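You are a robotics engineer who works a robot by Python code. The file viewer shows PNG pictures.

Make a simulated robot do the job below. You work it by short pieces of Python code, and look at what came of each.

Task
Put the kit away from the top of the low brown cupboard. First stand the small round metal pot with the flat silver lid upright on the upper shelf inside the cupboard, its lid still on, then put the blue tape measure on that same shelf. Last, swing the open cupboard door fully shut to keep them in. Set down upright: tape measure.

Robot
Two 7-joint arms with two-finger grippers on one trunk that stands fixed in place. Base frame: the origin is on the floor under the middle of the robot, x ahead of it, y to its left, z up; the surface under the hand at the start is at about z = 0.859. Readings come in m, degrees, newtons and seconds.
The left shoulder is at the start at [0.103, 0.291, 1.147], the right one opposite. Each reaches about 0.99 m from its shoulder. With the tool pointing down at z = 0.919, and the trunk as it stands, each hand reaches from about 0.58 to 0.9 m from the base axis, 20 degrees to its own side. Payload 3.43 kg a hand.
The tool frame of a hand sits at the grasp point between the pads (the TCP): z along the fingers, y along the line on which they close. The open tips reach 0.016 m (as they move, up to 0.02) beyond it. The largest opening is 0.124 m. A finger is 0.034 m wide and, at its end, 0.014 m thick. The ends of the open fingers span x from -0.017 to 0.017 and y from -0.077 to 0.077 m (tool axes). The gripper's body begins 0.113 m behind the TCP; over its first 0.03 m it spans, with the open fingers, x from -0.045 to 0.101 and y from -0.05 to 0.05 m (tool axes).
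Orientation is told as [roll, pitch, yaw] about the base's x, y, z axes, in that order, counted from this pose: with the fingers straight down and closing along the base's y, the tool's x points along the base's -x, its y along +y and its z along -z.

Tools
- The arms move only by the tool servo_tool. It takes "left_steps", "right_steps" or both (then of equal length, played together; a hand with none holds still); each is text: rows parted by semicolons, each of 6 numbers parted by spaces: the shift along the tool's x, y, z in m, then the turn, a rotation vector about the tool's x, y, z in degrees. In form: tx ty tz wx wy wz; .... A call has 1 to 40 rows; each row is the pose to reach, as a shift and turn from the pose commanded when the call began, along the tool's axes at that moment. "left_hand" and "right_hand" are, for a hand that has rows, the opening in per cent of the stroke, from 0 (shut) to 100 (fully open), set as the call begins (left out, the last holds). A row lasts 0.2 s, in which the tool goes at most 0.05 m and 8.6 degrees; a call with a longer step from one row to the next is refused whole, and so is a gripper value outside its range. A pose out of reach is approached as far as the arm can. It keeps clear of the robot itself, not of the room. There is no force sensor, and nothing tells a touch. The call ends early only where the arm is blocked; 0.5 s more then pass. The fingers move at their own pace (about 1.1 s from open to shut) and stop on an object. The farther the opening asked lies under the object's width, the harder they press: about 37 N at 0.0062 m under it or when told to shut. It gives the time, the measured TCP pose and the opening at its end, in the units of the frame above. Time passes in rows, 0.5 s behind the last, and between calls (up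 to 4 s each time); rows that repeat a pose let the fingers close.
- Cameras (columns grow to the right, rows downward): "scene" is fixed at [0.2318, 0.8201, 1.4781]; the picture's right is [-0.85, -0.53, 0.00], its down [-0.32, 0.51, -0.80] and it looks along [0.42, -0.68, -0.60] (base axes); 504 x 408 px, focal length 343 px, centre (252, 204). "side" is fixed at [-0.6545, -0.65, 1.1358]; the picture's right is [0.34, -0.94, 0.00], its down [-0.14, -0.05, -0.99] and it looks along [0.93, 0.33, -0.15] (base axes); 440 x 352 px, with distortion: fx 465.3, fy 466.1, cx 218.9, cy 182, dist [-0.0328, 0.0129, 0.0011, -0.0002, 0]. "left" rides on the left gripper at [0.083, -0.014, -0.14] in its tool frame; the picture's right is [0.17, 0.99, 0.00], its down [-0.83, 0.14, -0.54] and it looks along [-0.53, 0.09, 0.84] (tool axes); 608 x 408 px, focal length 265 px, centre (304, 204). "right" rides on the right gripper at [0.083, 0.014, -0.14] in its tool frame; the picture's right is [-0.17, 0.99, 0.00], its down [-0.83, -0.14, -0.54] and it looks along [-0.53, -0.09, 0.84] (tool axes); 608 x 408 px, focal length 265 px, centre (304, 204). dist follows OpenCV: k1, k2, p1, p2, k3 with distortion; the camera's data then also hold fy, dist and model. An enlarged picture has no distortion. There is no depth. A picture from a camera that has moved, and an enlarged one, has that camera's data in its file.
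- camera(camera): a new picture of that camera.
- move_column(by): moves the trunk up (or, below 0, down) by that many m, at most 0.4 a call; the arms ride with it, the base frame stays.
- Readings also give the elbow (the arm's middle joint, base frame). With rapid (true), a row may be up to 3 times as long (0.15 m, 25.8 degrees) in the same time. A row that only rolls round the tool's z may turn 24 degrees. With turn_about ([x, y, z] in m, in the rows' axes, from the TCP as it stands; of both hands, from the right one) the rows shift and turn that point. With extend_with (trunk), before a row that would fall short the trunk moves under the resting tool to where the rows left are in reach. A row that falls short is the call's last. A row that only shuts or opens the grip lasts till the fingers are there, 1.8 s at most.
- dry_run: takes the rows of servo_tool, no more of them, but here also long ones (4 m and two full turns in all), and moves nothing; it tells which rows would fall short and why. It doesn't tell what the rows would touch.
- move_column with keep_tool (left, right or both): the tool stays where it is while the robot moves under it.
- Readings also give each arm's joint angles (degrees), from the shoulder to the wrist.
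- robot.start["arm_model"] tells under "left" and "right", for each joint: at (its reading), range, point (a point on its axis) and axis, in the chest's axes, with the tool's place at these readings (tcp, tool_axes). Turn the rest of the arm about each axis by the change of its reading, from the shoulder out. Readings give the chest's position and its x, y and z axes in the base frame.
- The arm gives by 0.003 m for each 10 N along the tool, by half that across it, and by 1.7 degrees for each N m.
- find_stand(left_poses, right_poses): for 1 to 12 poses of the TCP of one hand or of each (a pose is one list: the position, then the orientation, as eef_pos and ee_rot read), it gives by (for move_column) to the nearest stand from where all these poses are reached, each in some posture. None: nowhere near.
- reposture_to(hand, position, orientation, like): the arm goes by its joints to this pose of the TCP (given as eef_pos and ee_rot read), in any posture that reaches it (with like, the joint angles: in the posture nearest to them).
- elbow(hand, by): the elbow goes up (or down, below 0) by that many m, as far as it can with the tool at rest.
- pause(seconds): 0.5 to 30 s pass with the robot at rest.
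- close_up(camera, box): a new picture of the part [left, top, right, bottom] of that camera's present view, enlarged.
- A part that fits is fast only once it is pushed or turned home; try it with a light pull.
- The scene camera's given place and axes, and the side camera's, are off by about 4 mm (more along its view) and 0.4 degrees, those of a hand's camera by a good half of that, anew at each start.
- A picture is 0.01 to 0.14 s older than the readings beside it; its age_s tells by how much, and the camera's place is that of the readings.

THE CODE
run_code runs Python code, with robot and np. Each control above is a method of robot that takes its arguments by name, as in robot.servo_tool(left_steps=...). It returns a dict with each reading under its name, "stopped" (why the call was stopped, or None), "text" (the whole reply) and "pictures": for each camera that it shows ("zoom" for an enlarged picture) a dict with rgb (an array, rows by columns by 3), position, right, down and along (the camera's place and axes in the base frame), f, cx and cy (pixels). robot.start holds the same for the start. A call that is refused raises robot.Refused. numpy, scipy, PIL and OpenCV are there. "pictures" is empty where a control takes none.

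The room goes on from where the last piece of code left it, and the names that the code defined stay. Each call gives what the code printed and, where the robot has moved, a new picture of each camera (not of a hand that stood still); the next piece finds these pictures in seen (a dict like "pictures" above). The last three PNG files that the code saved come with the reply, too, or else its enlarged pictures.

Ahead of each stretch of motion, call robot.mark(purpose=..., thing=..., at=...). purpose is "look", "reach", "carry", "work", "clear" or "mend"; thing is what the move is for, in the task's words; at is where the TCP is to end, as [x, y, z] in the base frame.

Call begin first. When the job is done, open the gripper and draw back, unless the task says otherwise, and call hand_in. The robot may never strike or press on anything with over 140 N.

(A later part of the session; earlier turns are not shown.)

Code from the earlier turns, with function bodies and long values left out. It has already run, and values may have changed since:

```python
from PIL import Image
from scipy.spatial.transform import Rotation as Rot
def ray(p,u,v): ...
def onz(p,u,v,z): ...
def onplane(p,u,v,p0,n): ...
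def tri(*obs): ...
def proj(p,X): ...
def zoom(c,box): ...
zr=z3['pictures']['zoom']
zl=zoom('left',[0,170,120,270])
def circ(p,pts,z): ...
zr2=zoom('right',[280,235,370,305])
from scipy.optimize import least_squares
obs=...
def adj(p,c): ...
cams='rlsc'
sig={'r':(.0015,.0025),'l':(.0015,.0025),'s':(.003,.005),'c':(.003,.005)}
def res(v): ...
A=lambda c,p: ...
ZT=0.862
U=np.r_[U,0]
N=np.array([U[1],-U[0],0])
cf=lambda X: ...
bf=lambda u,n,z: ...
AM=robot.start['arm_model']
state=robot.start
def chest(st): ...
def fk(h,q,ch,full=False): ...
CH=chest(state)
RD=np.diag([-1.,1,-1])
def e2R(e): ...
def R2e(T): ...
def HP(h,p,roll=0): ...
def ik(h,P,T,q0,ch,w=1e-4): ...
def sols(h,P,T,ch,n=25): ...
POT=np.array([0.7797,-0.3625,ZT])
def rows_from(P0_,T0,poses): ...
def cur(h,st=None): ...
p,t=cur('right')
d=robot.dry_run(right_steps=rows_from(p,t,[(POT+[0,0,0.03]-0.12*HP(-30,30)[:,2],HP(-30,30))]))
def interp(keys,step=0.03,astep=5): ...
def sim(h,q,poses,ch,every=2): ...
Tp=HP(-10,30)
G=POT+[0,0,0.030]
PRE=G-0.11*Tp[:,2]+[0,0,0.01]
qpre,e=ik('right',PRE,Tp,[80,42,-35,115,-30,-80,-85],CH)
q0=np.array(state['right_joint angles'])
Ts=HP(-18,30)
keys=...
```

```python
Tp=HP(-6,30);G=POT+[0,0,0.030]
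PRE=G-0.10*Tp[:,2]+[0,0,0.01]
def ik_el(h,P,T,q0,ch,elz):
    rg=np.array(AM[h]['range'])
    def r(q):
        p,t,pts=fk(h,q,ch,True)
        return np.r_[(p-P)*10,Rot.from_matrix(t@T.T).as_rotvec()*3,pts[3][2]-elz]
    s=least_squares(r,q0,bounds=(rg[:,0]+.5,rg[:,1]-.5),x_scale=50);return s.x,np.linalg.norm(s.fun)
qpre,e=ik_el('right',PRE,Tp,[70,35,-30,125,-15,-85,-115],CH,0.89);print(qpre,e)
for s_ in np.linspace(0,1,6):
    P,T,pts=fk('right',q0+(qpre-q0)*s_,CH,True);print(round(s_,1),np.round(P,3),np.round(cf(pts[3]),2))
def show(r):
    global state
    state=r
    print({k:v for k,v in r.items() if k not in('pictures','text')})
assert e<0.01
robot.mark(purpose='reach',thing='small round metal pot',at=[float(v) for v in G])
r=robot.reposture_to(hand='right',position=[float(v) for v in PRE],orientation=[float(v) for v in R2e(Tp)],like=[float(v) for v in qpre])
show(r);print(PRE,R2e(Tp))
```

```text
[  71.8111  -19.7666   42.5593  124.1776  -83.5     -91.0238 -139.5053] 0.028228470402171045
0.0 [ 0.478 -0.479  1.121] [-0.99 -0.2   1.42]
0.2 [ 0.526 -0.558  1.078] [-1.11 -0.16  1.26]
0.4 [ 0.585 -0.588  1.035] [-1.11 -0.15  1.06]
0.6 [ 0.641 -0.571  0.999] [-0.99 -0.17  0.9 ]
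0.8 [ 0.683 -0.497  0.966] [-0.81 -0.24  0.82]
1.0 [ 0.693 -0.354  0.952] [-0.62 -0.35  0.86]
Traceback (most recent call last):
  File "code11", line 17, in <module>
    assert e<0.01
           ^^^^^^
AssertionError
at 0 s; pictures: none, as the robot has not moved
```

```python
def ik5(h,P,T,q0,ch,j5):
    rg=np.array(AM[h]['range']);idx=[0,1,2,3,5,6]
    def full(x):return np.r_[x[:4],j5,x[4:]]
    def r(x):
        p,t=fk(h,full(x),ch);return np.r_[(p-P)*10,Rot.from_matrix(t@T.T).as_rotvec()*3]
    s=least_squares(r,np.clip(np.array(q0,float),rg[:,0]+1,rg[:,1]-1)[idx],bounds=(rg[idx,0]+.5,rg[idx,1]-.5),x_scale=50);return full(s.x),np.linalg.norm(s.fun)
for hd in(-6,-14):
  Tq=HP(hd,30)
  for nm,P in(('pre',G-0.10*Tq[:,2]+[0,0,0.01]),('grasp',G),('out',bf(-0.38,-0.075,0.915))):
    print(hd,nm)
    for j5 in(-70,-55,-40,-20,0,20):
        q,e=ik5('right',P,Tq,[80,40,-45,120,j5,-80,-110-j5],CH,j5);print('   ',np.round(q),round(e,3),np.round(cf(fk('right',q,CH,True)[2][3]),2))
```

```text
-6 pre
    [108.  58. -68. 125. -70. -58. -37.] 0.0 [-0.94 -0.06  1.09]
    [ 139.   57. -108.  126.  -55.  -54.  -30.] 0.0 [-0.93 -0.06  1.19]
    [  59.   -8.   21.  126.  -40.  -87. -159.] 0.0 [-0.71 -0.34  0.81]
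    [  56.   -3.   13.  127.  -20.  -87. -169.] 0.0 [-0.74 -0.33  0.8 ]
    [  55.    8.    0.  127.    0.  -86. -171.] 0.083 [-0.8  -0.29  0.8 ]
    [  56.   21.  -15.  127.   20.  -87. -171.] 0.185 [-0.85 -0.23  0.82]
-6 grasp
    [ 72.  28.  -8. 105. -70. -70. -90.] 0.352 [-0.84 -0.15  0.89]
    [ 73.  37. -21. 106. -55. -65. -90.] 0.203 [-0.88 -0.13  0.92]
    [ 77.  45. -35. 107. -40. -61. -90.] 0.031 [-0.91 -0.11  0.95]
    [  59.   16.   -2.  108.  -20.  -70. -147.] 0.0 [-0.82 -0.24  0.82]
    [  58.    8.   -0.  108.    0.  -71. -171.] 0.068 [-0.79 -0.28  0.81]
    [  60.   17.  -17.  108.   20.  -72. -171.] 0.313 [-0.82 -0.24  0.82]
-6 out
    [ 70.  14. -22. 118. -70. -93. -81.] 0.0 [-0.76 -0.21  0.85]
    [ 70.  19. -28. 119. -55. -91. -89.] 0.0 [-0.79 -0.2   0.86]
    [ 71.  23. -34. 120. -40. -90. -97.] 0.0 [-0.8  -0.18  0.87]
    [  73.   27.  -42.  120.  -20.  -89. -109.] 0.0 [-0.82 -0.16  0.88]
    [  76.   31.  -50.  121.    0.  -89. -121.] 0.0 [-0.83 -0.15  0.9 ]
    [  80.   33.  -60.  120.   20.  -89. -132.] 0.0 [-0.83 -0.13  0.92]
-14 pre
    [  63.    3.   12.  124.  -70.  -94. -111.] 0.0 [-0.75 -0.27  0.82]
    [  61.    9.    5.  125.  -55.  -92. -117.] 0.0 [-0.78 -0.26  0.82]
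    [  60.   15.   -1.  125.  -40.  -91. -124.] 0.0 [-0.81 -0.24  0.82]
    [  59.   21.   -9.  126.  -20.  -90. -133.] 0.0 [-0.84 -0.22  0.83]
    [  60.   27.  -18.  126.    0.  -90. -143.] 0.0 [-0.87 -0.2   0.85]
    [  63.   33.  -28.  126.   20.  -90. -152.] 0.0 [-0.88 -0.17  0.87]
-14 grasp
    [ 93.  42. -50. 104. -70. -70. -51.] 0.251 [-0.86 -0.08  1.  ]
    [104.  48. -69. 105. -55. -64. -51.] 0.095 [-0.88 -0.07  1.05]
    [ 82.  45. -44. 106. -40. -69. -81.] 0.0 [-0.89 -0.1   0.97]
    [  68.   35.  -27.  107.  -20.  -73. -114.] 0.0 [-0.88 -0.15  0.89]
    [  63.   27.  -21.  107.    0.  -74. -141.] 0.0 [-0.86 -0.19  0.86]
    [  61.   19.  -17.  107.   20.  -73. -167.] 0.0 [-0.82 -0.22  0.83]
-14 out
    [  71.   11.  -25.  115.  -70. -102.  -76.] 0.0 [-0.74 -0.22  0.85]
    [  73.   17.  -32.  116.  -55. -100.  -82.] 0.0 [-0.76 -0.2   0.87]
    [ 75.  22. -39. 117. -40. -99. -89.] 0.0 [-0.78 -0.17  0.88]
    [ 79.  27. -50. 118. -20. -98. -99.] 0.0 [-0.8  -0.15  0.91]
    [  85.   31.  -61.  118.    0.  -97. -108.] 0.0 [-0.8  -0.13  0.93]
    [  91.   33.  -73.  118.   20.  -98. -118.] 0.0 [-0.8  -0.11  0.96]
at 0 s; pictures: none, as the robot has not moved
```

```python
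Tp=HP(-16,30);PRE=G-0.10*Tp[:,2]+[0,0,0.01]
qpre,e=ik5('right',PRE,Tp,[65,30,-20,125,-10,-90,-125],CH,-10);print(qpre,e)
for s_ in np.linspace(0,1,6):
    P,T,pts=fk('right',q0+(qpre-q0)*s_,CH,True);print(round(s_,1),np.round(P,3),np.round(cf(pts[3]),2))
keys=[(PRE,Tp),(G,Tp),(G+[0,0,0.03],Tp),(bf(-0.38,-0.075,0.915),HP(-12,30)),(bf(-0.36,-0.075,0.70),HP(-12,30)),(bf(-0.33,0.11,0.64),Ts),(bf(-0.33,0.11,0.613),Ts)]
sim('right',qpre,interp(keys),CH,3)
assert e<0.01
robot.mark(purpose='reach',thing='small round metal pot',at=[float(v) for v in G])
r=robot.reposture_to(hand='right',position=[float(v) for v in PRE],orientation=[float(v) for v in R2e(Tp)],like=[float(v) for v in qpre])
show(r);print(PRE,R2e(Tp))
```

```text
[  61.946    27.8074  -18.4738  125.4717  -10.      -91.9316 -131.4448] 3.667533127239469e-14
0.0 [ 0.478 -0.479  1.121] [-0.99 -0.2   1.42]
0.2 [ 0.552 -0.558  1.052] [-1.08 -0.17  1.31]
0.4 [ 0.631 -0.571  1.002] [-1.12 -0.15  1.17]
0.6 [ 0.691 -0.538  0.98 ] [-1.09 -0.15  1.03]
0.8 [ 0.714 -0.465  0.965] [-1.   -0.16  0.92]
1.0 [ 0.696 -0.339  0.952] [-0.86 -0.19  0.85]
0 [-0.477  0.037  0.937] [  63.   29.  -20.  121.  -10.  -88. -129.] e0.000 el [-0.87 -0.18  0.86] j5 [-0.65 -0.14  1.02] j6 [-0.58 -0.15  1.06]
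3 [-0.446  0.094  0.892] [  67.   33.  -28.  107.   -6.  -76. -127.] e0.000 el [-0.87 -0.16  0.88] j5 [-0.62 -0.1   0.98] j6 [-0.55 -0.09  1.01]
6 [-0.437  0.07   0.921] [  69.   30.  -26.  111.   -9.  -81. -127.] e0.000 el [-0.85 -0.16  0.88] j5 [-0.61 -0.12  1.01] j6 [-0.54 -0.12  1.04]
9 [-0.408 -0.002  0.918] [  74.   32.  -42.  116.   -6.  -88. -118.] e0.000 el [-0.84 -0.15  0.9 ] j5 [-0.59 -0.17  1.01] j6 [-0.52 -0.18  1.04]
12 [-0.38  -0.075  0.915] [  81.   30.  -55.  119.   -7.  -95. -107.] e0.000 el [-0.81 -0.14  0.92] j5 [-0.56 -0.22  1.01] j6 [-0.49 -0.25  1.04]
15 [-0.372 -0.075  0.834] [ 90.  34. -76. 112.  -6. -88. -89.] e0.000 el [-0.81 -0.11  0.96] j5 [-0.55 -0.21  0.96] j6 [-0.49 -0.25  0.96]
18 [-0.365 -0.075  0.754] [ 98.  32. -98. 103.   1. -82. -78.] e0.000 el [-0.78 -0.1   0.98] j5 [-0.54 -0.21  0.9 ] j6 [-0.48 -0.25  0.88]
21 [-0.356 -0.049  0.691] [  99.   28. -106.   91.    5.  -74.  -74.] e0.000 el [-0.76 -0.11  0.98] j5 [-0.53 -0.2   0.84] j6 [-0.47 -0.23  0.81]
24 [-0.343  0.031  0.666] [  97.   26. -102.   76.    2.  -63.  -73.] e0.000 el [-0.75 -0.12  0.97] j5 [-0.52 -0.14  0.82] j6 [-0.45 -0.15  0.79]
27 [-0.33  0.11  0.64] [ 95.  20. -99.  54.  -0. -49. -72.] e0.000 el [-0.72 -0.14  0.96] j5 [-0.49 -0.09  0.81] j6 [-0.42 -0.08  0.76]
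28 [-0.33   0.11   0.613] [  93.   17. -100.   47.    2.  -46.  -71.] e0.000 el [-0.7  -0.16  0.94] j5 [-0.49 -0.09  0.78] j6 [-0.42 -0.08  0.74]
{'stopped': None, 'time_s': 8.4, 'left_eef_pos': [0.5498, 0.0225, 1.0975], 'left_ee_rot': [-0.1, 0.0, 0.0], 'left_finger_gap': 0.124, 'left_joint angles': [168.1, 0.9, -104.9, 81.5, -83.8, 43.8, 167.3], 'left_elbow': [0.3936, 0.2676, 1.4006], 'right_eef_pos': [0.6967, -0.3393, 0.952], 'right_ee_rot': [0.0, 59.9, 163.8], 'right_finger_gap': 0.1241, 'right_joint angles': [80.7, 43.5, -57.3, 124.3, 53.2, -94.1, -159.6], 'right_elbow': [0.3236, -0.5357, 0.9502], 'trunk travel left (down, up)': [-0.297, 0.293], 'chest position': [0.0873, -0.0005, 1.1583], 'chest axes': [[0.8111, 0.0, -0.5848], [0.0, 1.0, 0.0], [0.5848, 0.0, 0.8111]]}
[ 0.6965 -0.3386  0.952 ] [  0.  60. 164.]
at 8 s; pictures: scene, right, side
```

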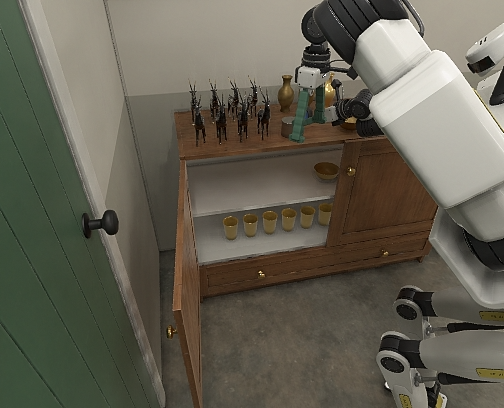

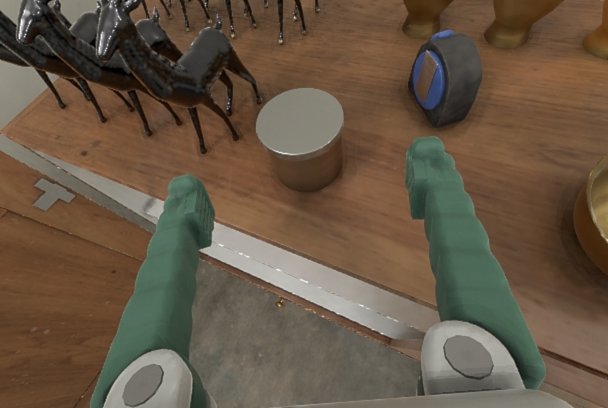

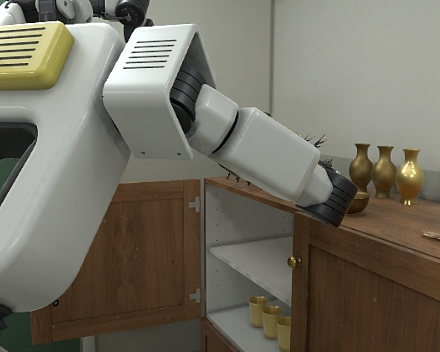

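```python
R1=seen['right'];print({a:b for a,b in R1.items() if a!='rgb'})
za=zoom('right',[215,80,385,200]);zb=zoom('right',[360,20,530,135])
p,t=cur('right')
keys=[(G,Tp),(G+[0,0,0.03],Tp),(bf(-0.38,-0.075,0.915),HP(-12,30)),(bf(-0.36,-0.075,0.70),HP(-12,30)),(bf(-0.33,0.11,0.64),Ts),(bf(-0.33,0.11,0.613),Ts)]
print(robot.dry_run(right_steps=rows_from(p,t,keys))['text'])
CH=chest(state)
sim('right',np.array(state['right_joint angles']),interp([(p,t)]+keys),CH,3)
```

```text
{'position': array([ 0.6166, -0.3286,  1.094 ]), 'right': array([-0.3537, -0.9243, -0.1437]), 'down': array([-0.8095,  0.3794, -0.4481]), 'along': array([ 0.4687, -0.0422, -0.8824]), 'f': 264.6, 'cx': 304.0, 'cy': 204.0, 'age_s': 0.043}
every row is in reach
0 [-0.477  0.038  0.937] [  75.   38.  -49.  120.   55.  -90. -168.] e0.000 el [-0.87 -0.13  0.91] j5 [-0.61 -0.18  0.99] j6 [-0.58 -0.15  1.06]
3 [-0.446  0.094  0.892] [  63.   20.  -23.  106.   31.  -74. -171.] e0.000 el [-0.82 -0.21  0.84] j5 [-0.58 -0.14  0.96] j6 [-0.55 -0.09  1.01]
6 [-0.437  0.07   0.921] [  68.   25.  -32.  110.   35.  -81. -167.] e0.000 el [-0.83 -0.18  0.86] j5 [-0.58 -0.15  0.98] j6 [-0.54 -0.12  1.04]
9 [-0.408 -0.002  0.918] [  82.   34.  -59.  115.   40.  -89. -148.] e0.000 el [-0.83 -0.12  0.93] j5 [-0.57 -0.19  0.98] j6 [-0.52 -0.18  1.04]
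12 [-0.38  -0.075  0.915] [  95.   33.  -79.  118.   35.  -97. -128.] e0.000 el [-0.8  -0.1   0.98] j5 [-0.56 -0.23  0.99] j6 [-0.49 -0.25  1.04]
15 [-0.372 -0.075  0.834] [  94.   33.  -90.  111.   36.  -89. -119.] e0.000 el [-0.8  -0.1   0.97] j5 [-0.56 -0.23  0.92] j6 [-0.49 -0.25  0.96]
18 [-0.365 -0.075  0.754] [  92.   30.  -98.  102.   38.  -81. -114.] e0.000 el [-0.78 -0.12  0.95] j5 [-0.55 -0.24  0.85] j6 [-0.48 -0.25  0.88]
21 [-0.356 -0.049  0.691] [  86.   27.  -93.   90.   33.  -71. -110.] e0.000 el [-0.79 -0.14  0.92] j5 [-0.55 -0.22  0.8 ] j6 [-0.47 -0.23  0.81]
24 [-0.343  0.031  0.666] [  83.   25.  -82.   75.   21.  -60. -106.] e0.000 el [-0.78 -0.15  0.9 ] j5 [-0.53 -0.16  0.79] j6 [-0.45 -0.15  0.79]
27 [-0.33  0.11  0.64] [  84.   19.  -76.   54.   13.  -47. -102.] e0.000 el [-0.74 -0.17  0.9 ] j5 [-0.5  -0.1   0.78] j6 [-0.42 -0.08  0.76]
28 [-0.33   0.11   0.613] [  84.   16.  -77.   46.   14.  -43. -100.] e0.000 el [-0.72 -0.18  0.9 ] j5 [-0.5  -0.11  0.76] j6 [-0.42 -0.08  0.74]
at 8 s; pictures: scene, side, 021_zoom.png, 022_zoom.png
```

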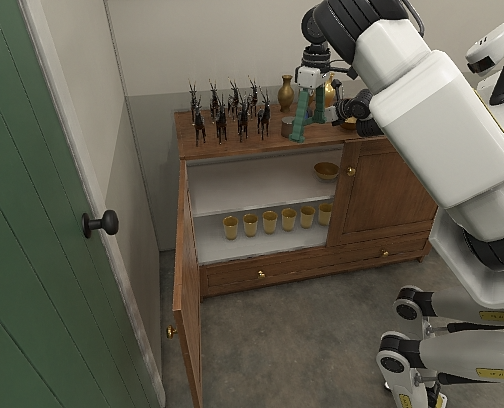

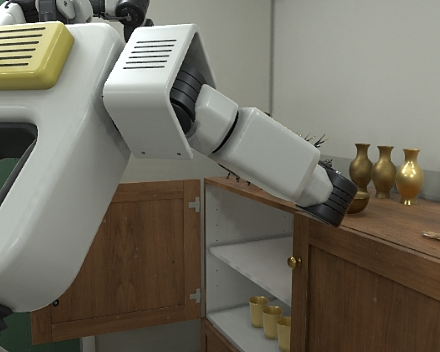

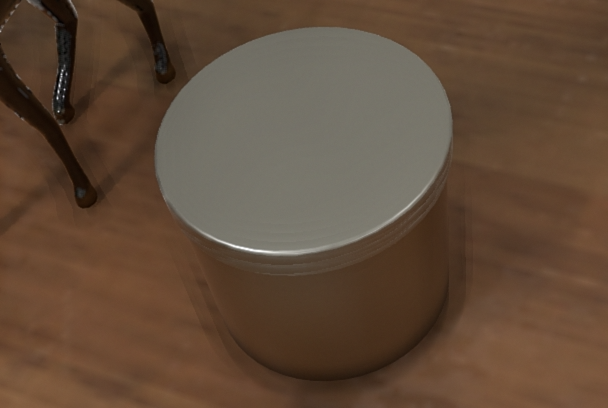

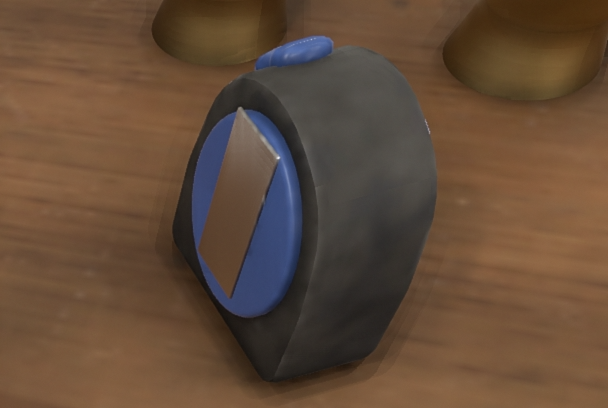

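```python
lp=[(157,160),(175,98),(240,47),(320,27),(400,45),(451,108),(440,175),(380,232),(290,253),(205,235)]
for z in(0.922,0.9246,0.927):print(z,circ(za,lp,z))
bp=[(228,335),(262,368),(320,381),(380,368),(425,337),(445,302)]
for z in(0.859,0.862):print(z,circ(za,bp,z))
print('lid lower edge',[onplane(za,u,v,POT-0.038*np.array([np.cos(-.2),np.sin(-.2),0]),[np.cos(-.2),np.sin(-.2),0])[2] for u,v in[(310,252),(312,275),(327,381)]])
print('tape base',[onz(zb,u,v,ZT) for u,v in[(175,243),(270,380),(366,358)]])
print(tri((zb,270,380),(zr2,268,90)),tri((zb,366,358),(zr2,180,90)))
print('clip',tri((zb,240,108),(zr2,289,312)),tri((zb,279,158),(zr2,289,268)))
print('button',tri((zb,296,46),(zr2,229,344)))
print('top front edge',[cf(onz(R1,u,v,ZT)) for u,v in[(2,131),(214,221),(437,308)]])
```

```text
0.922 (array([ 0.7883, -0.3631]), np.float64(0.03901137810153955))
0.9246 (array([ 0.7857, -0.3626]), np.float64(0.03842167122325023))
0.927 (array([ 0.7833, -0.3621]), np.float64(0.03787732641254551))
0.859 (array([ 0.7879, -0.3621]), np.float64(0.03791574475208793))
0.862 (array([ 0.7857, -0.3617]), np.float64(0.0374317139680422))
lid lower edge [np.float64(0.9321430034587781), np.float64(0.9236749029559147), np.float64(0.8741980499269869)]
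tape base [array([ 0.8295, -0.5075,  0.862 ]), array([ 0.7654, -0.5009,  0.862 ]), array([ 0.7599, -0.529 ,  0.862 ])]
(array([ 0.7598, -0.4957,  0.8663]), [0.0026, 0.0026]) (array([ 0.7564, -0.5256,  0.8639]), [0.0021, 0.0021])
clip (array([ 0.8037, -0.497 ,  0.9242]), [0.0024, 0.0024]) (array([ 0.7827, -0.4944,  0.9242]), [0.0023, 0.0023])
button (array([ 0.8128, -0.5182,  0.9276]), [0.003, 0.003])
top front edge [array([0.0159, 0.0117, 0.862 ]), array([-0.3781,  0.0014,  0.862 ]), array([-0.5926,  0.0013,  0.862 ])]
at 8 s; pictures: none, as the robot has not moved
```

```python
cmd={'right':(PRE.copy(),Tp.copy()),'left':cur('left')}
def smooth(keys,step=0.035,astep=6.0,rad=0.04,ramp=(2,3)):
    # polyline with rounded corners, eased at both ends
    dense=[keys[0]]+interp(keys,0.002,0.35)
    P=np.array([p for p,_ in dense]);T0=keys[0][1]
    Q=Rot.from_matrix(np.array([t for _,t in dense])).as_quat()
    for i in range(1,len(Q)):
        if Q[i]@Q[i-1]<0:Q[i]*=-1
    n=len(P);w=int(rad/0.002);X=np.c_[P,Q];Y=X.copy()
    for i in range(n):
        k=min(w,i,n-1-i);Y[i]=X[i-k:i+k+1].mean(0)
    Rr=Rot.from_quat(Y[:,3:])
    ds=np.maximum(np.linalg.norm(np.diff(Y[:,:3],axis=0),axis=1)/step,np.degrees((Rr[:-1].inv()*Rr[1:]).magnitude())/astep)+1e-9
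    S=np.r_[0,np.cumsum(ds)];tot=S[-1]
    m=1
    while True:
        v=np.array([min(1,(i+1)/(ramp[0]+1),(m-i)/(ramp[1]+1)) for i in range(m)])
        if v.sum()>=tot:break
        m+=1
    s=np.cumsum(v)/v.sum()*tot;out=[]
    for a in s:
        y=np.array([np.interp(a,S,Y[:,j]) for j in range(7)]);out.append((y[:3],Rot.from_quat(y[3:]).as_matrix()))
    return out
def play(h,poses,grip=None,dry=False,**kw):
    a={h+'_steps':rows_from(*cmd[h],poses)}
    if dry:return robot.dry_run(**a)['text']
    if grip is not None:a[h+'_hand']=grip
    r=robot.servo_tool(**a,**kw);cmd[h]=poses[-1];show(r)
    print('err',cur(h)[0]-poses[-1][0],'elbow cf',cf(r[h+'_elbow']))
    return r
def go(h,keys,grip=None,dry=False,**kw):
    return play(h,smooth([cmd[h]]+keys,**kw),grip,dry)
POT=np.array([0.7825,-0.3622,ZT]);G=np.r_[POT[:2],0.8905]
robot.mark(purpose='reach',thing='small round metal pot',at=[float(v) for v in G])
r=go('right',[(G-0.04*Tp[:,2]-[0,0,0.008],Tp),(G,Tp)],grip=82,step=0.025,rad=0.02)
if r['stopped'] is None and np.linalg.norm(cur('right')[0]-G)<0.004:
    r=play('right',[cmd['right']],grip=0)
```

```text
{'stopped': None, 'time_s': 10.3, 'left_eef_pos': [0.5497, 0.0225, 1.0976], 'left_ee_rot': [-0.1, 0.0, 0.0], 'left_finger_gap': 0.124, 'left_joint angles': [168.0, 1.0, -104.9, 81.6, -83.7, 43.7, 167.4], 'left_elbow': [0.3936, 0.2676, 1.4006], 'right_eef_pos': [0.7826, -0.3619, 0.89], 'right_ee_rot': [0.0, 59.9, 163.7], 'right_finger_gap': 0.102, 'right_joint angles': [63.6, 21.9, -23.3, 105.7, 26.1, -74.4, -165.7], 'right_elbow': [0.2983, -0.4256, 0.8408], "right joints allow a turn about the tool's z of": [120.0, -160.0], 'trunk travel left (down, up)': [-0.297, 0.293], 'chest position': [0.0869, 0.0002, 1.1592], 'chest axes': [[0.8117, 0.0, -0.5841], [0.0, 1.0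, 0.0], [0.5841, 0.0, 0.8117]]}
err [ 0.0001  0.0003 -0.0005] elbow cf [-0.8282 -0.2057  0.8408]
{'stopped': None, 'time_s': 11.4, 'left_eef_pos': [0.5497, 0.0225, 1.0975], 'left_ee_rot': [-0.1, 0.0, 0.0], 'left_finger_gap': 0.124, 'left_joint angles': [168.0, 1.0, -104.9, 81.6, -83.7, 43.7, 167.4], 'left_elbow': [0.3936, 0.2676, 1.4006], 'right_eef_pos': [0.7821, -0.3615, 0.8899], 'right_ee_rot': [0.0, 59.9, 163.8], 'right_finger_gap': 0.0703, 'right_joint angles': [63.6, 22.0, -23.4, 105.8, 26.1, -74.4, -165.6], 'right_elbow': [0.295, -0.4231, 0.8427], "right joints allow a turn about the tool's z of": [120.0, -160.0], 'trunk travel left (down, up)': [-0.297, 0.293], 'chest position': [0.087, 0.0002, 1.1592], 'chest axes': [[0.8117, 0.0, -0.5841], [0.0, 1.0, 0.0], [0.5841, 0.0, 0.8117]]}
err [-0.0004  0.0007 -0.0006] elbow cf [-0.8287 -0.2098  0.8427]
at 11 s; pictures: scene, right, side
```

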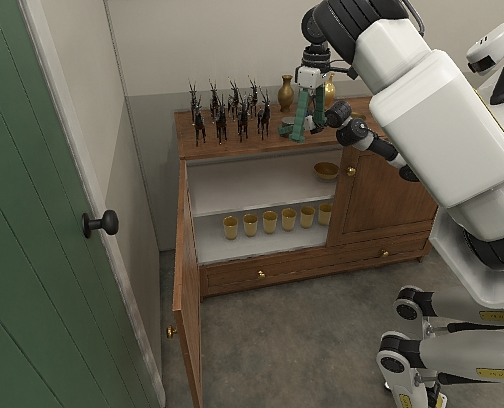

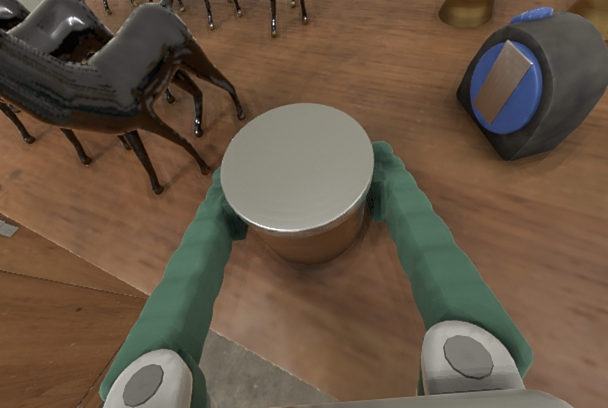

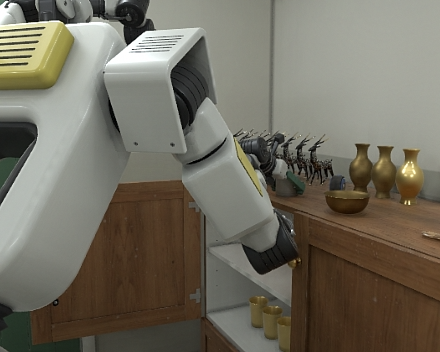

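```python
R2=seen['right']
Ts=HP(-18,30)
SP=bf(-0.33,0.115,0.611)
keys=[(G+[0,0,0.035],Tp),(bf(-0.41,-0.085,0.93),HP(-13,30)),(bf(-0.385,-0.085,0.66),HP(-13,30)),(SP+[0,0,0.022],Ts)]
ps=smooth([cmd['right']]+keys,step=0.03,rad=0.035);print(len(ps))
sim('right',np.array(state['right_joint angles']),ps,chest(state),3)
d=play('right',ps,dry=True);print(d)
assert 'every row' in d
robot.mark(purpose='carry',thing='small round metal pot',at=[float(v) for v in SP])
r=play('right',ps)
```

```text
25
0 [-0.444  0.096  0.9  ] [  64.   22.  -23.  107.   26.  -76. -166.] e0.000 el [-0.82 -0.2   0.84] j5 [-0.59 -0.13  0.97] j6 [-0.55 -0.09  1.02]
3 [-0.432  0.033  0.927] [  73.   32.  -43.  115.   32.  -86. -153.] e0.000 el [-0.85 -0.15  0.89] j5 [-0.59 -0.17  0.99] j6 [-0.54 -0.15  1.05]
6 [-0.416 -0.054  0.929] [  88.   38.  -68.  123.   26.  -97. -127.] e0.000 el [-0.84 -0.1   0.96] j5 [-0.59 -0.22  1.01] j6 [-0.52 -0.24  1.05]
9 [-0.404 -0.085  0.86 ] [  94.   37.  -86.  120.   20.  -94. -106.] e0.000 el [-0.82 -0.09  0.98] j5 [-0.58 -0.23  0.96] j6 [-0.51 -0.27  0.98]
12 [-0.395 -0.085  0.772] [  99.   34. -103.  110.   21.  -87.  -93.] e0.000 el [-0.8  -0.09  0.99] j5 [-0.58 -0.23  0.89] j6 [-0.51 -0.27  0.89]
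15 [-0.387 -0.084  0.683] [  98.   28. -114.   97.   25.  -80.  -86.] e0.000 el [-0.77 -0.11  0.97] j5 [-0.57 -0.23  0.82] j6 [-0.5  -0.27  0.81]
18 [-0.365 -0.012  0.65 ] [  92.   28. -102.   82.   16.  -68.  -85.] e0.000 el [-0.77 -0.13  0.94] j5 [-0.55 -0.18  0.79] j6 [-0.47 -0.2   0.77]
21 [-0.342  0.073  0.639] [ 91.  24. -94.  64.   7. -55. -82.] e0.000 el [-0.75 -0.14  0.94] j5 [-0.51 -0.12  0.79] j6 [-0.44 -0.12  0.76]
24 [-0.33   0.115  0.633] [ 91.  19. -92.  51.   4. -47. -81.] e0.000 el [-0.72 -0.15  0.94] j5 [-0.5  -0.09  0.79] j6 [-0.42 -0.08  0.76]
every row is in reach
{'stopped': None, 'time_s': 17.0, 'left_eef_pos': [0.5498, 0.0224, 1.0975], 'left_ee_rot': [-0.1, 0.0, 0.0], 'left_finger_gap': 0.124, 'left_joint angles': [168.1, 0.9, -104.8, 81.5, -83.9, 43.8, 167.3], 'left_elbow': [0.3936, 0.2676, 1.4006], 'right_eef_pos': [0.876, -0.2938, 0.6324], 'right_ee_rot': [0.2, 59.9, 162.1], 'right_finger_gap': 0.0703, 'right_joint angles': [93.4, 19.2, -95.4, 51.2, 1.9, -47.7, -76.6], 'right_elbow': [0.4184, -0.3866, 0.9427], "right joints allow a turn about the tool's z of": [250.0, -160.0], 'trunk travel left (down, up)': [-0.297, 0.293], 'chest position': [0.0875, 0.0012, 1.1583], 'chest axes': [[0.8112, 0.0001, -0.5848], [0.0, 1.0, 0.0001], [0.5848, -0.0001, 0.8112]]}
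err [ 0.0001  0.     -0.0006] elbow cf [-0.7163 -0.1471  0.9427]
at 17 s; pictures: scene, right, side
```

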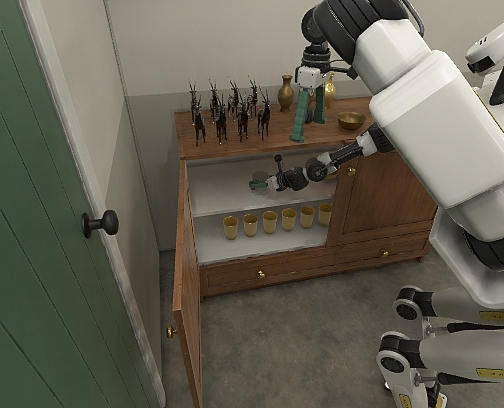

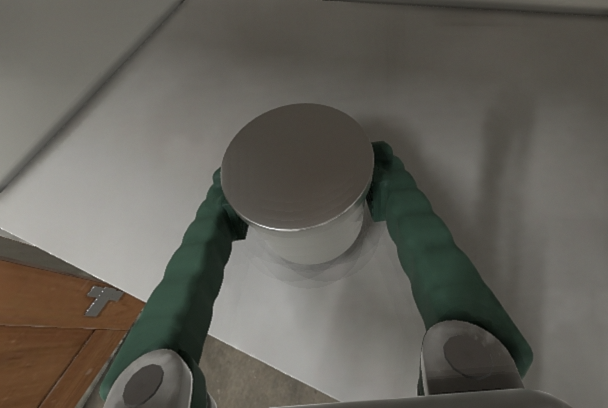

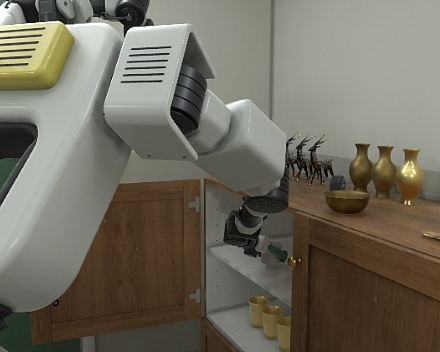

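```python
R3=seen['right']
for u,v in[(0,229),(145,301),(212,335),(320,385)]:print(cf(onz(R3,u,v,0.583)),cf(onplane(R3,u,v,bf(0,0.014,0),N)))
for u,v in[(0,192),(90,100),(183,3)]:print('side',cf(onz(R3,u,v,0.583)),cf(onplane(R3,u,v,bf(-0.019,0,0),U)))
for u,v in[(400,3),(600,15)]:print('back',cf(onz(R3,u,v,0.583)))
zq=zoom('side',[225,215,305,279]);zq2=zoom('scene',[235,150,315,215])
```

```text
[-0.0446  0.0194  0.583 ] [0.014 0.014 0.549]
[-0.2292  0.0192  0.583 ] [-0.2044  0.014   0.5507]
[-0.2911  0.0187  0.583 ] [-0.2782  0.014   0.5541]
[-0.3698  0.0204  0.583 ] [-0.3683  0.014   0.5417]
side [-0.0045  0.0495  0.583 ] [-0.019   0.0495  0.5905]
side [-0.0083  0.186   0.583 ] [-0.019   0.1821  0.5886]
side [-0.0107  0.3964  0.583 ] [-0.019   0.3885  0.5874]
back [-0.3276  0.4252  0.583 ]
back [-0.5256  0.4218  0.583 ]
at 17 s; pictures: 031_zoom.png, 032_zoom.png
```

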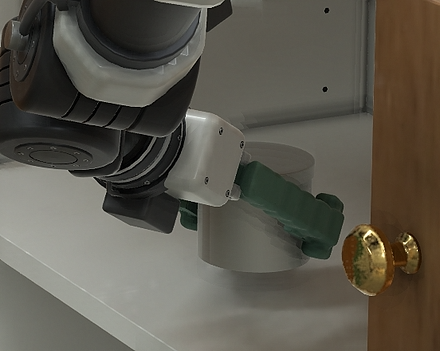

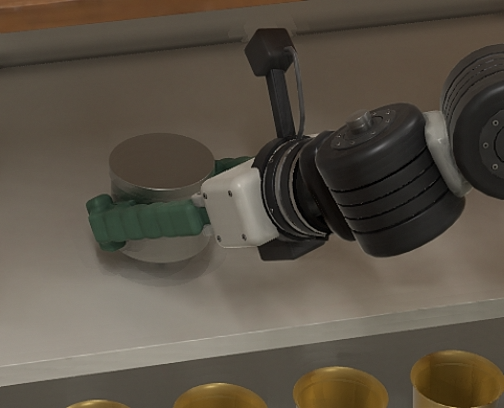

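```python
def adjc(p,c):
    # error given in the camera's own axes
    B=np.c_[p['right'],p['down'],p['along']]
    return adj(p,np.r_[B@c[:3],B@c[3:]])
obs2={k:list(v) for k,v in obs.items()}
obs2['lid']+=[('r',za,304,138)]
obs2['clipA']=[('r',zb,240,108),('r',zr2,289,312),('r',R2,507,41)]
obs2['clipB']=[('r',zb,279,158),('r',zr2,289,268),('r',R2,533,62)]
obs2['tapeRL']=[('r',zb,270,380),('r',zr2,270,90),('r',R2,506,160)]
obs2['foot']=[('r',za,85,197),('l',zl,433,301),('r',zr,501,205)]
obs2['foot2']=[('r',za,165,73),('l',zl,360,358)]
obs2['dknob']+=[('r',R1,281,304)]
obs2['shelf']=obs2['shelf']
names2=list(obs2);X0=np.array([tri(*[o[1:] for o in obs2[n]])[0] for n in names2])
def res2(v):
    C=v[:24].reshape(4,6);X=v[24:].reshape(-1,3);r=[]
    for i,c in enumerate(cams): r+=list(C[i,:3]/sig[c][0])+list(C[i,3:]/sig[c][1])
    for n,x in zip(names2,X):
        for c,p,u,w in obs2[n]:
            r+=list((proj(adjc(p,C[cams.index(c)]),x)-[u,w])/(1.5))
    return np.array(r)
so=least_squares(res2,np.r_[np.zeros(24),X0.ravel()],loss='soft_l1')
C2=dict(zip(cams,so.x[:24].reshape(4,6)));PT2=dict(zip(names2,so.x[24:].reshape(-1,3)))
B=lambda c,p:adjc(p,C2[c])
print(C2)
for n in names2: print(n,PT2[n],cf(PT2[n]),[np.round(proj(adjc(p,C2[c]),PT2[n])-[u,w],1) for c,p,u,w in obs2[n]])
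for u,v in[(0,192),(90,100),(183,3)]:print('side',cf(onplane(B('r',R3),u,v,bf(cf(PT2['shelf'])[0],0,0),U)))
```

```text
{'r': array([ 0.0002,  0.0021,  0.    , -0.0009,  0.0013,  0.0004]), 'l': array([-0.0002,  0.0008,  0.0001, -0.0022,  0.0001,  0.0009]), 's': array([-0.0005,  0.0003,  0.0015, -0.004 , -0.0036, -0.0011]), 'c': array([ 0.002 ,  0.0004, -0.0008,  0.0006,  0.0064, -0.0005])}
lid [ 0.779  -0.3614  0.9265] [-0.4461  0.093   0.9265] [array([-0.3, -0.1]), array([-0.3, -0.8]), array([-0.6,  2.4]), array([ 0.1, -0.3]), array([-0.6, -0.7])]
rknob [ 0.518  -0.4317  0.736 ] [-0.6789 -0.0444  0.736 ] [array([-0.6, -1.8]), array([0.4, 0.4]), array([ 0.5, -1.3]), array([-1.1, -0.8])]
rdoorTop [ 0.5607 -0.4244  0.8618] [-0.6438 -0.019   0.8618] [array([-0. ,  0.3]), array([ 0. , -0.4]), array([1.2, 3. ])]
dknob [ 0.7803 -0.172   0.1964] [-0.3098 -0.0386  0.1964] [array([0. , 0.8]), array([1.3, 0.5]), array([ 0.6, -0. ]), array([0. , 0.1])]
doorFreeTop [0.5912 0.5156 0.8615] [ 0.0494 -0.6546  0.8615] [array([-0.,  0.]), array([0., 0.])]
doorSeam [0.6355 0.4643 0.861 ] [ 0.0438 -0.5871  0.861 ] [array([-0. ,  0.4]), array([0.4, 0.3])]
doorFreeBot [0.5896 0.5171 0.2886] [ 0.0494 -0.6568  0.2886] [array([ 0.1, -0. ]), array([0.1, 0. ])]
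doorHingeTop [1.    0.025 0.864] [-0.0154 -0.0193  0.864 ] [array([ 0.1, -1. ]), array([ 0.3, -0.7]), array([-0.7, -0.5])]
corner [1.0269 0.0201 0.8656] [-0.      0.0034  0.8656] [array([-0.5,  0.3]), array([-0.8,  0.5]), array([0. , 0.1])]
shelf [ 1.0221 -0.002   0.5858] [-0.0192  0.0153  0.5858] [array([-0.2, -0.1]), array([-0.2,  0.1]), array([-0.2, -0.2])]
rdoorBot [ 0.5604 -0.4343  0.2769] [-0.6511 -0.0122  0.2769] [array([-0. , -0.2]), array([-0.4, -0. ])]
h1 [0.9658 0.0595 0.7764] [-0.0146 -0.0679  0.7764] [array([-0.2,  0.1]), array([-0.3,  0.1])]
h2 [0.9688 0.0597 0.7546] [-0.0124 -0.0659  0.7546] [array([ 0.4, -0.2]), array([ 0.6, -0.2])]
hole1 [ 1.0527 -0.0266  0.737 ] [-0.0153  0.0545  0.737 ] [array([ 0.3, -0.2]), array([ 0.3, -0.2])]
hole3 [ 1.0509 -0.0271  0.6104] [-0.017   0.0535  0.6104] [array([ 0.2, -0.1]), array([ 0.3, -0.1])]
clipA [ 0.8021 -0.4962  0.9258] [-0.5263  0.2037  0.9258] [array([ 0.7, -0.1]), array([0.3, 0.1]), array([-1.2,  0.2])]
clipB [ 0.7809 -0.4934  0.9261] [-0.5391  0.1867  0.9261] [array([ 1.1, -1. ]), array([ 0.4, -0.3]), array([-2.2,  2.1])]
tapeRL [ 0.7572 -0.4937  0.8701] [-0.5558  0.17    0.8701] [array([-0. ,  0.3]), array([-0.3,  1.2]), array([-0.1,  1.9])]
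foot [ 0.8471 -0.2972  0.8689] [-0.3526  0.0968  0.8689] [array([0.1, 0.1]), array([-0.1,  0.6]), array([ 0.1, -0.7])]
foot2 [ 0.8894 -0.3389  0.8691] [-0.3528  0.1562  0.8691] [array([0.1, 0.5]), array([-0.1,  0.7])]
side [-0.0192  0.048   0.5886]
side [-0.0192  0.1809  0.5866]
side [-0.0192  0.388   0.5851]
at 17 s; pictures: none, as the robot has not moved
```

```python
robot.mark(purpose='carry',thing='small round metal pot',at=[float(v) for v in SP])
r=go('right',[(SP,Ts)],step=0.01,ramp=(0,2))
zq=zoom('side',[225,215,305,279]);zq2=zoom('scene',[235,150,315,215])
```

```text
{'stopped': None, 'time_s': 18.0, 'left_eef_pos': [0.5499, 0.0224, 1.0974], 'left_ee_rot': [-0.1, 0.0, 0.0], 'left_finger_gap': 0.124, 'left_joint angles': [168.1, 0.9, -104.8, 81.5, -83.9, 43.8, 167.3], 'left_elbow': [0.3936, 0.2676, 1.4006], 'right_eef_pos': [0.8751, -0.2938, 0.61], 'right_ee_rot': [0.3, 59.9, 162.1], 'right_finger_gap': 0.0703, 'right_joint angles': [91.9, 16.3, -96.5, 45.0, 3.6, -44.6, -76.1], 'right_elbow': [0.4139, -0.3699, 0.934], "right joints allow a turn about the tool's z of": [240.0, -160.0], 'trunk travel left (down, up)': [-0.297, 0.293], 'chest position': [0.0876, 0.0013, 1.1583], 'chest axes': [[0.8111, 0.0, -0.5849], [0.0, 1.0, 0.0], [0.5849, 0.0, 0.8111]]}
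err [-0.0008  0.     -0.001 ] elbow cf [-0.7075 -0.162   0.934 ]
at 18 s; pictures: scene, right, side, 034_zoom.png, 035_zoom.png
```

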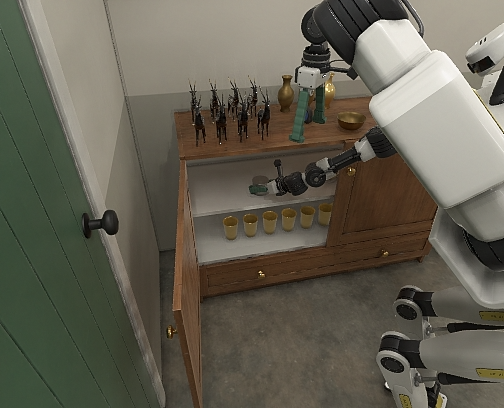

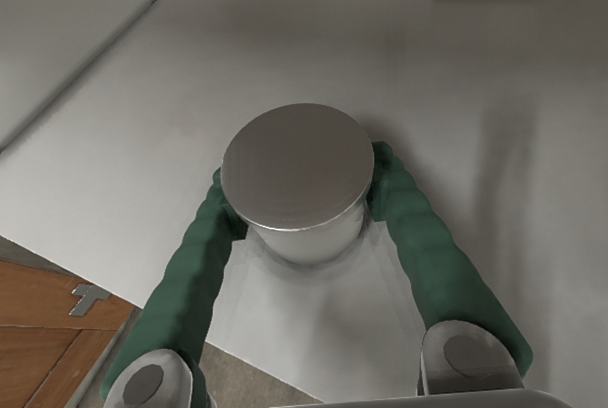

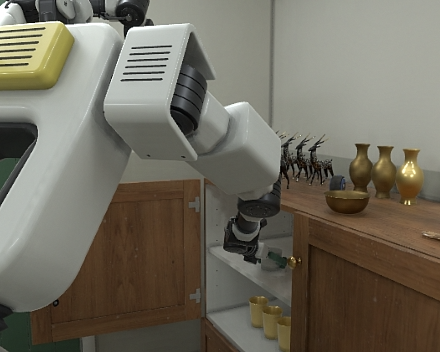

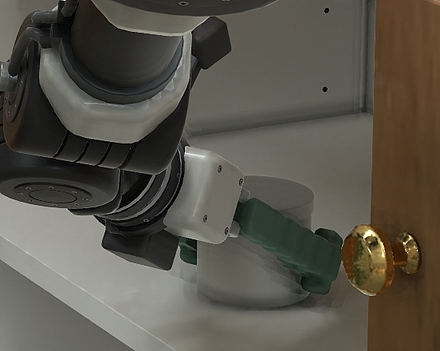

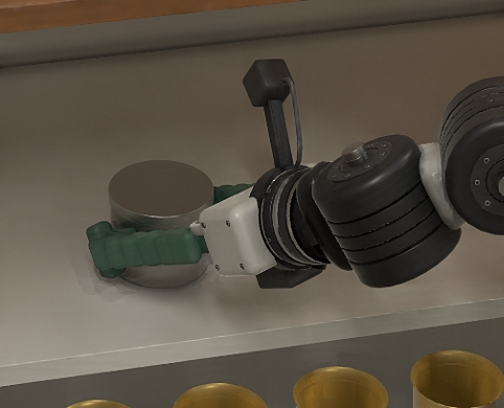

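```python
lidnow=tri((B('s',zq),255,187),(B('c',zq2),161,188));print('lid',lidnow)
def plane(p,a,b):
    o,d1=ray(p,*a);_,d2=ray(p,*b);n=np.cross(d1,d2);return o,n/np.linalg.norm(n)
import matplotlib
im=Image.fromarray(zq['rgb']).crop((0,200,220,351)).resize((880,604),Image.BICUBIC);im.save('a.png')
im=Image.fromarray(zq2['rgb']).crop((0,290,504,408)).resize((1008,236),Image.BICUBIC);im.save('b.png')
o,n=plane(B('s',zq),(0,236),(165,350))
for u,v in[(0,367),(250,336),(503,301)]:
    print(cf(onplane(B('c',zq2),u,v,o,n)))
```

```text
lid (array([ 0.8678, -0.2926,  0.653 ]), [0.0023, 0.0023])
Traceback (most recent call last):
  File "code21", line 5, in <module>
    import matplotlib
ModuleNotFoundError: No module named 'matplotlib'
at 18 s; pictures: none, as the robot has not moved
```

```python
im=Image.fromarray(zq['rgb']).crop((0,200,220,351)).resize((880,604),Image.BICUBIC);im.save('a.png')
im=Image.fromarray(zq2['rgb']).crop((0,290,504,408)).resize((1008,236),Image.BICUBIC);im.save('b.png')
o,n=plane(B('s',zq),(0,236),(165,350))
for u,v in[(0,367),(250,336),(503,301)]:
    print(cf(onplane(B('c',zq2),u,v,o,n)))
R4=seen['right']
print(circ(B('r',R4),[(222,175),(235,135),(300,103),(350,116),(373,160),(350,208),(285,231),(240,217)],0.6465))
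print(cur('right')[0])
```

```text
[-0.1831 -0.0649  0.6478]
[-0.4062  0.1052  0.5093]
[-0.43   -0.25    0.7874]
(array([ 0.8735, -0.2934]), np.float64(0.03736405202386126))
[ 0.8751 -0.2938  0.61  ]
at 18 s; pictures: a.png, b.png
```

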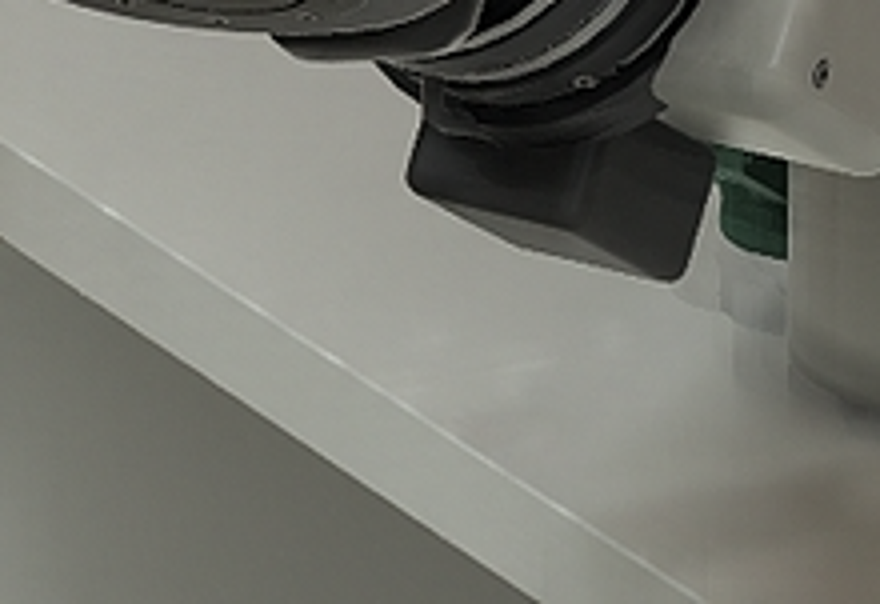

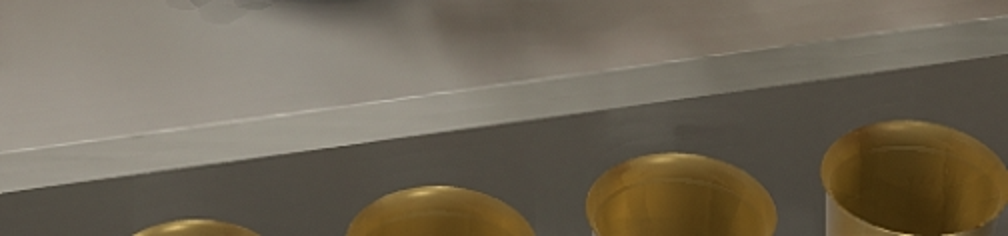

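```python
o,n=plane(B('r',R4),(0,237),(320,402))
for u,v in[(0,235),(83,289),(175,350)]:print('side',cf(onplane(B('s',zq),u,v,o,n)))
for u,v in[(0,366),(250,331),(503,298)]:print('scene',cf(onplane(B('c',zq2),u,v,o,n)))
pc=np.array([0.8735,-0.2934,0]);dv=pc-B('s',zq)['position'];dv[2]=0;dv/=np.linalg.norm(dv)
print('pot bottom/top front (side)',onplane(B('s',zq),253,308,pc-0.0365*dv,dv),onplane(B('s',zq),262,176,pc+0.0375*dv,dv))
dv=pc-B('c',zq2)['position'];dv[2]=0;dv/=np.linalg.norm(dv)
print('pot bottom/top front (scene)',onplane(B('c',zq2),168,288,pc-0.0365*dv,dv),onplane(B('c',zq2),160,160,pc+0.0375*dv,dv))
```

```text
side [-0.1614  0.0166  0.5852]
side [-0.2811  0.016   0.585 ]
side [-0.398   0.0153  0.5843]
scene [-0.1982  0.0164  0.5851]
scene [-0.3754  0.0154  0.5843]
scene [-0.5635  0.0141  0.5817]
pot bottom/top front (side) [ 0.8378 -0.3009  0.5866] [ 0.9108 -0.2882  0.6494]
pot bottom/top front (scene) [ 0.8455 -0.2674  0.5871] [ 0.889  -0.3277  0.6478]
at 18 s; pictures: none, as the robot has not moved
```

```python
SP2=SP-[0,0,0.0028]
r=play('right',[(SP2,Ts)])
robot.mark(purpose='clear',thing='small round metal pot',at=[float(v) for v in SP2])
r=play('right',[cmd['right']],grip=80)
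TAPE=np.array([0.789,-0.5125,0.901]);Tt=HP(-7,38)
PRT=TAPE-0.09*Tt[:,2]+[0,0,0.005]
keys=[(SP2-0.07*Ts[:,2],Ts),(bf(-0.41,-0.075,0.675),HP(-14,32)),(bf(-0.45,-0.075,0.93),HP(-12,36)),(bf(-0.53,0.03,0.975),HP(-9,38)),(PRT,Tt),(TAPE,Tt)]
print(cf(PRT))
ps=smooth([cmd['right']]+keys,step=0.04,rad=0.035);print(len(ps))
sim('right',np.array(state['right_joint angles']),ps,chest(state),2)
print(play('right',ps,dry=True))
print('bowl',cf([0.588,-0.559,0.91]))
```

```text
{'stopped': None, 'time_s': 18.4, 'left_eef_pos': [0.5497, 0.0225, 1.0975], 'left_ee_rot': [-0.1, 0.0, 0.0], 'left_finger_gap': 0.124, 'left_joint angles': [168.1, 0.9, -104.8, 81.5, -83.9, 43.8, 167.3], 'left_elbow': [0.3936, 0.2676, 1.4006], 'right_eef_pos': [0.8762, -0.294, 0.6082], 'right_ee_rot': [0.2, 59.9, 162.0], 'right_finger_gap': 0.0703, 'right_joint angles': [91.8, 16.0, -96.5, 44.4, 3.6, -44.3, -76.0], 'right_elbow': [0.4134, -0.3647, 0.9315], "right joints allow a turn about the tool's z of": [240.0, -160.0], 'trunk travel left (down, up)': [-0.297, 0.293], 'chest position': [0.0874, 0.0013, 1.1583], 'chest axes': [[0.8112, 0.0, -0.5848], [0.0, 1.0, 0.0], [0.5848, 0.0, 0.8112]]}
err [ 0.0003 -0.0002  0.    ] elbow cf [-0.7041 -0.166   0.9315]
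{'stopped': None, 'time_s': 19.2, 'left_eef_pos': [0.5496, 0.0225, 1.0975], 'left_ee_rot': [-0.1, 0.0, 0.0], 'left_finger_gap': 0.124, 'left_joint angles': [168.1, 0.9, -104.8, 81.5, -83.9, 43.8, 167.3], 'left_elbow': [0.3936, 0.2676, 1.4006], 'right_eef_pos': [0.8763, -0.2944, 0.6076], 'right_ee_rot': [0.2, 59.9, 162.0], 'right_finger_gap': 0.0994, 'right_joint angles': [91.7, 15.9, -96.5, 44.1, 3.7, -44.1, -76.0], 'right_elbow': [0.4135, -0.3641, 0.9284], "right joints allow a turn about the tool's z of": [240.0, -160.0], 'trunk travel left (down, up)': [-0.297, 0.293], 'chest position': [0.0873, 0.0013, 1.1583], 'chest axes': [[0.8112, 0.0, -0.5847], [0.0, 1.0, 0.0], [0.5847, 0.0, 0.8112]]}
err [ 0.0004 -0.0006 -0.0006] elbow cf [-0.7036 -0.1663  0.9284]
[-0.5901  0.1495  0.9614]
23
0 [-0.335  0.105  0.615] [ 92.  19. -97.  51.   4. -48. -76.] e0.000 el [-0.72 -0.15  0.93] j5 [-0.5  -0.1   0.78] j6 [-0.43 -0.09  0.74]
2 [-0.36   0.051  0.644] [ 93.  27. -99.  72.   6. -61. -78.] e0.000 el [-0.76 -0.13  0.95] j5 [-0.53 -0.13  0.8 ] j6 [-0.46 -0.14  0.77]
4 [-0.389 -0.021  0.662] [  95.   31. -105.   90.   11.  -72.  -78.] e0.000 el [-0.79 -0.11  0.96] j5 [-0.56 -0.18  0.82] j6 [-0.49 -0.21  0.79]
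6 [-0.415 -0.075  0.705] [  98.   35. -107.  105.   12.  -81.  -80.] e0.000 el [-0.8  -0.1   0.98] j5 [-0.59 -0.22  0.85] j6 [-0.52 -0.25  0.84]
8 [-0.427 -0.075  0.784] [ 88.  41. -84. 116.   7. -86. -95.] e0.000 el [-0.86 -0.1   0.96] j5 [-0.61 -0.21  0.92] j6 [-0.53 -0.25  0.92]
10 [-0.439 -0.075  0.863] [  76.   38.  -60.  124.   13.  -94. -119.] e0.000 el [-0.87 -0.13  0.91] j5 [-0.61 -0.22  0.97] j6 [-0.55 -0.25  1.  ]
12 [-0.461 -0.06   0.934] [  72.   33.  -44.  130.   22. -102. -143.] e0.000 el [-0.86 -0.15  0.89] j5 [-0.62 -0.22  1.02] j6 [-0.57 -0.23  1.08]
14 [-0.507 -0.001  0.962] [  61.   20.  -14.  129.   19. -102. -171.] e0.000 el [-0.83 -0.22  0.83] j5 [-0.65 -0.18  1.04] j6 [-0.62 -0.16  1.11]
16 [-0.548  0.066  0.971] [  77.  -17.   42.  123.  -50. -103. -171.] e0.000 el [-0.62 -0.32  0.88] j5 [-0.69 -0.11  1.05] j6 [-0.66 -0.09  1.12]
18 [-0.581  0.138  0.961] [  88.  -13.   60.  111.  -66. -101. -171.] e0.000 el [-0.61 -0.26  0.93] j5 [-0.73 -0.04  1.04] j6 [-0.7  -0.02  1.11]
20 [-0.561  0.188  0.92 ] [  77.    1.   43.   98.  -58.  -85. -160.] e0.000 el [-0.7  -0.22  0.87] j5 [-0.73  0.01  1.02] j6 [-0.68  0.03  1.07]
22 [-0.547  0.206  0.901] [  73.    7.   34.   93.  -50.  -78. -158.] e0.000 el [-0.74 -0.21  0.86] j5 [-0.72  0.02  1.  ] j6 [-0.66  0.05  1.05]
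right hand would fall short: row 17, 18, 19, 20, 21, 22, 23 (row 17: the arm would meet the robot's body; short by 0.035 m and 1.0 degrees; another posture of the arm reaches the last pose; with extend_with the robot looks for a place from which the rows are in reach)
bowl [-0.7209  0.0947  0.91  ]
at 19 s; pictures: scene, right, side
```

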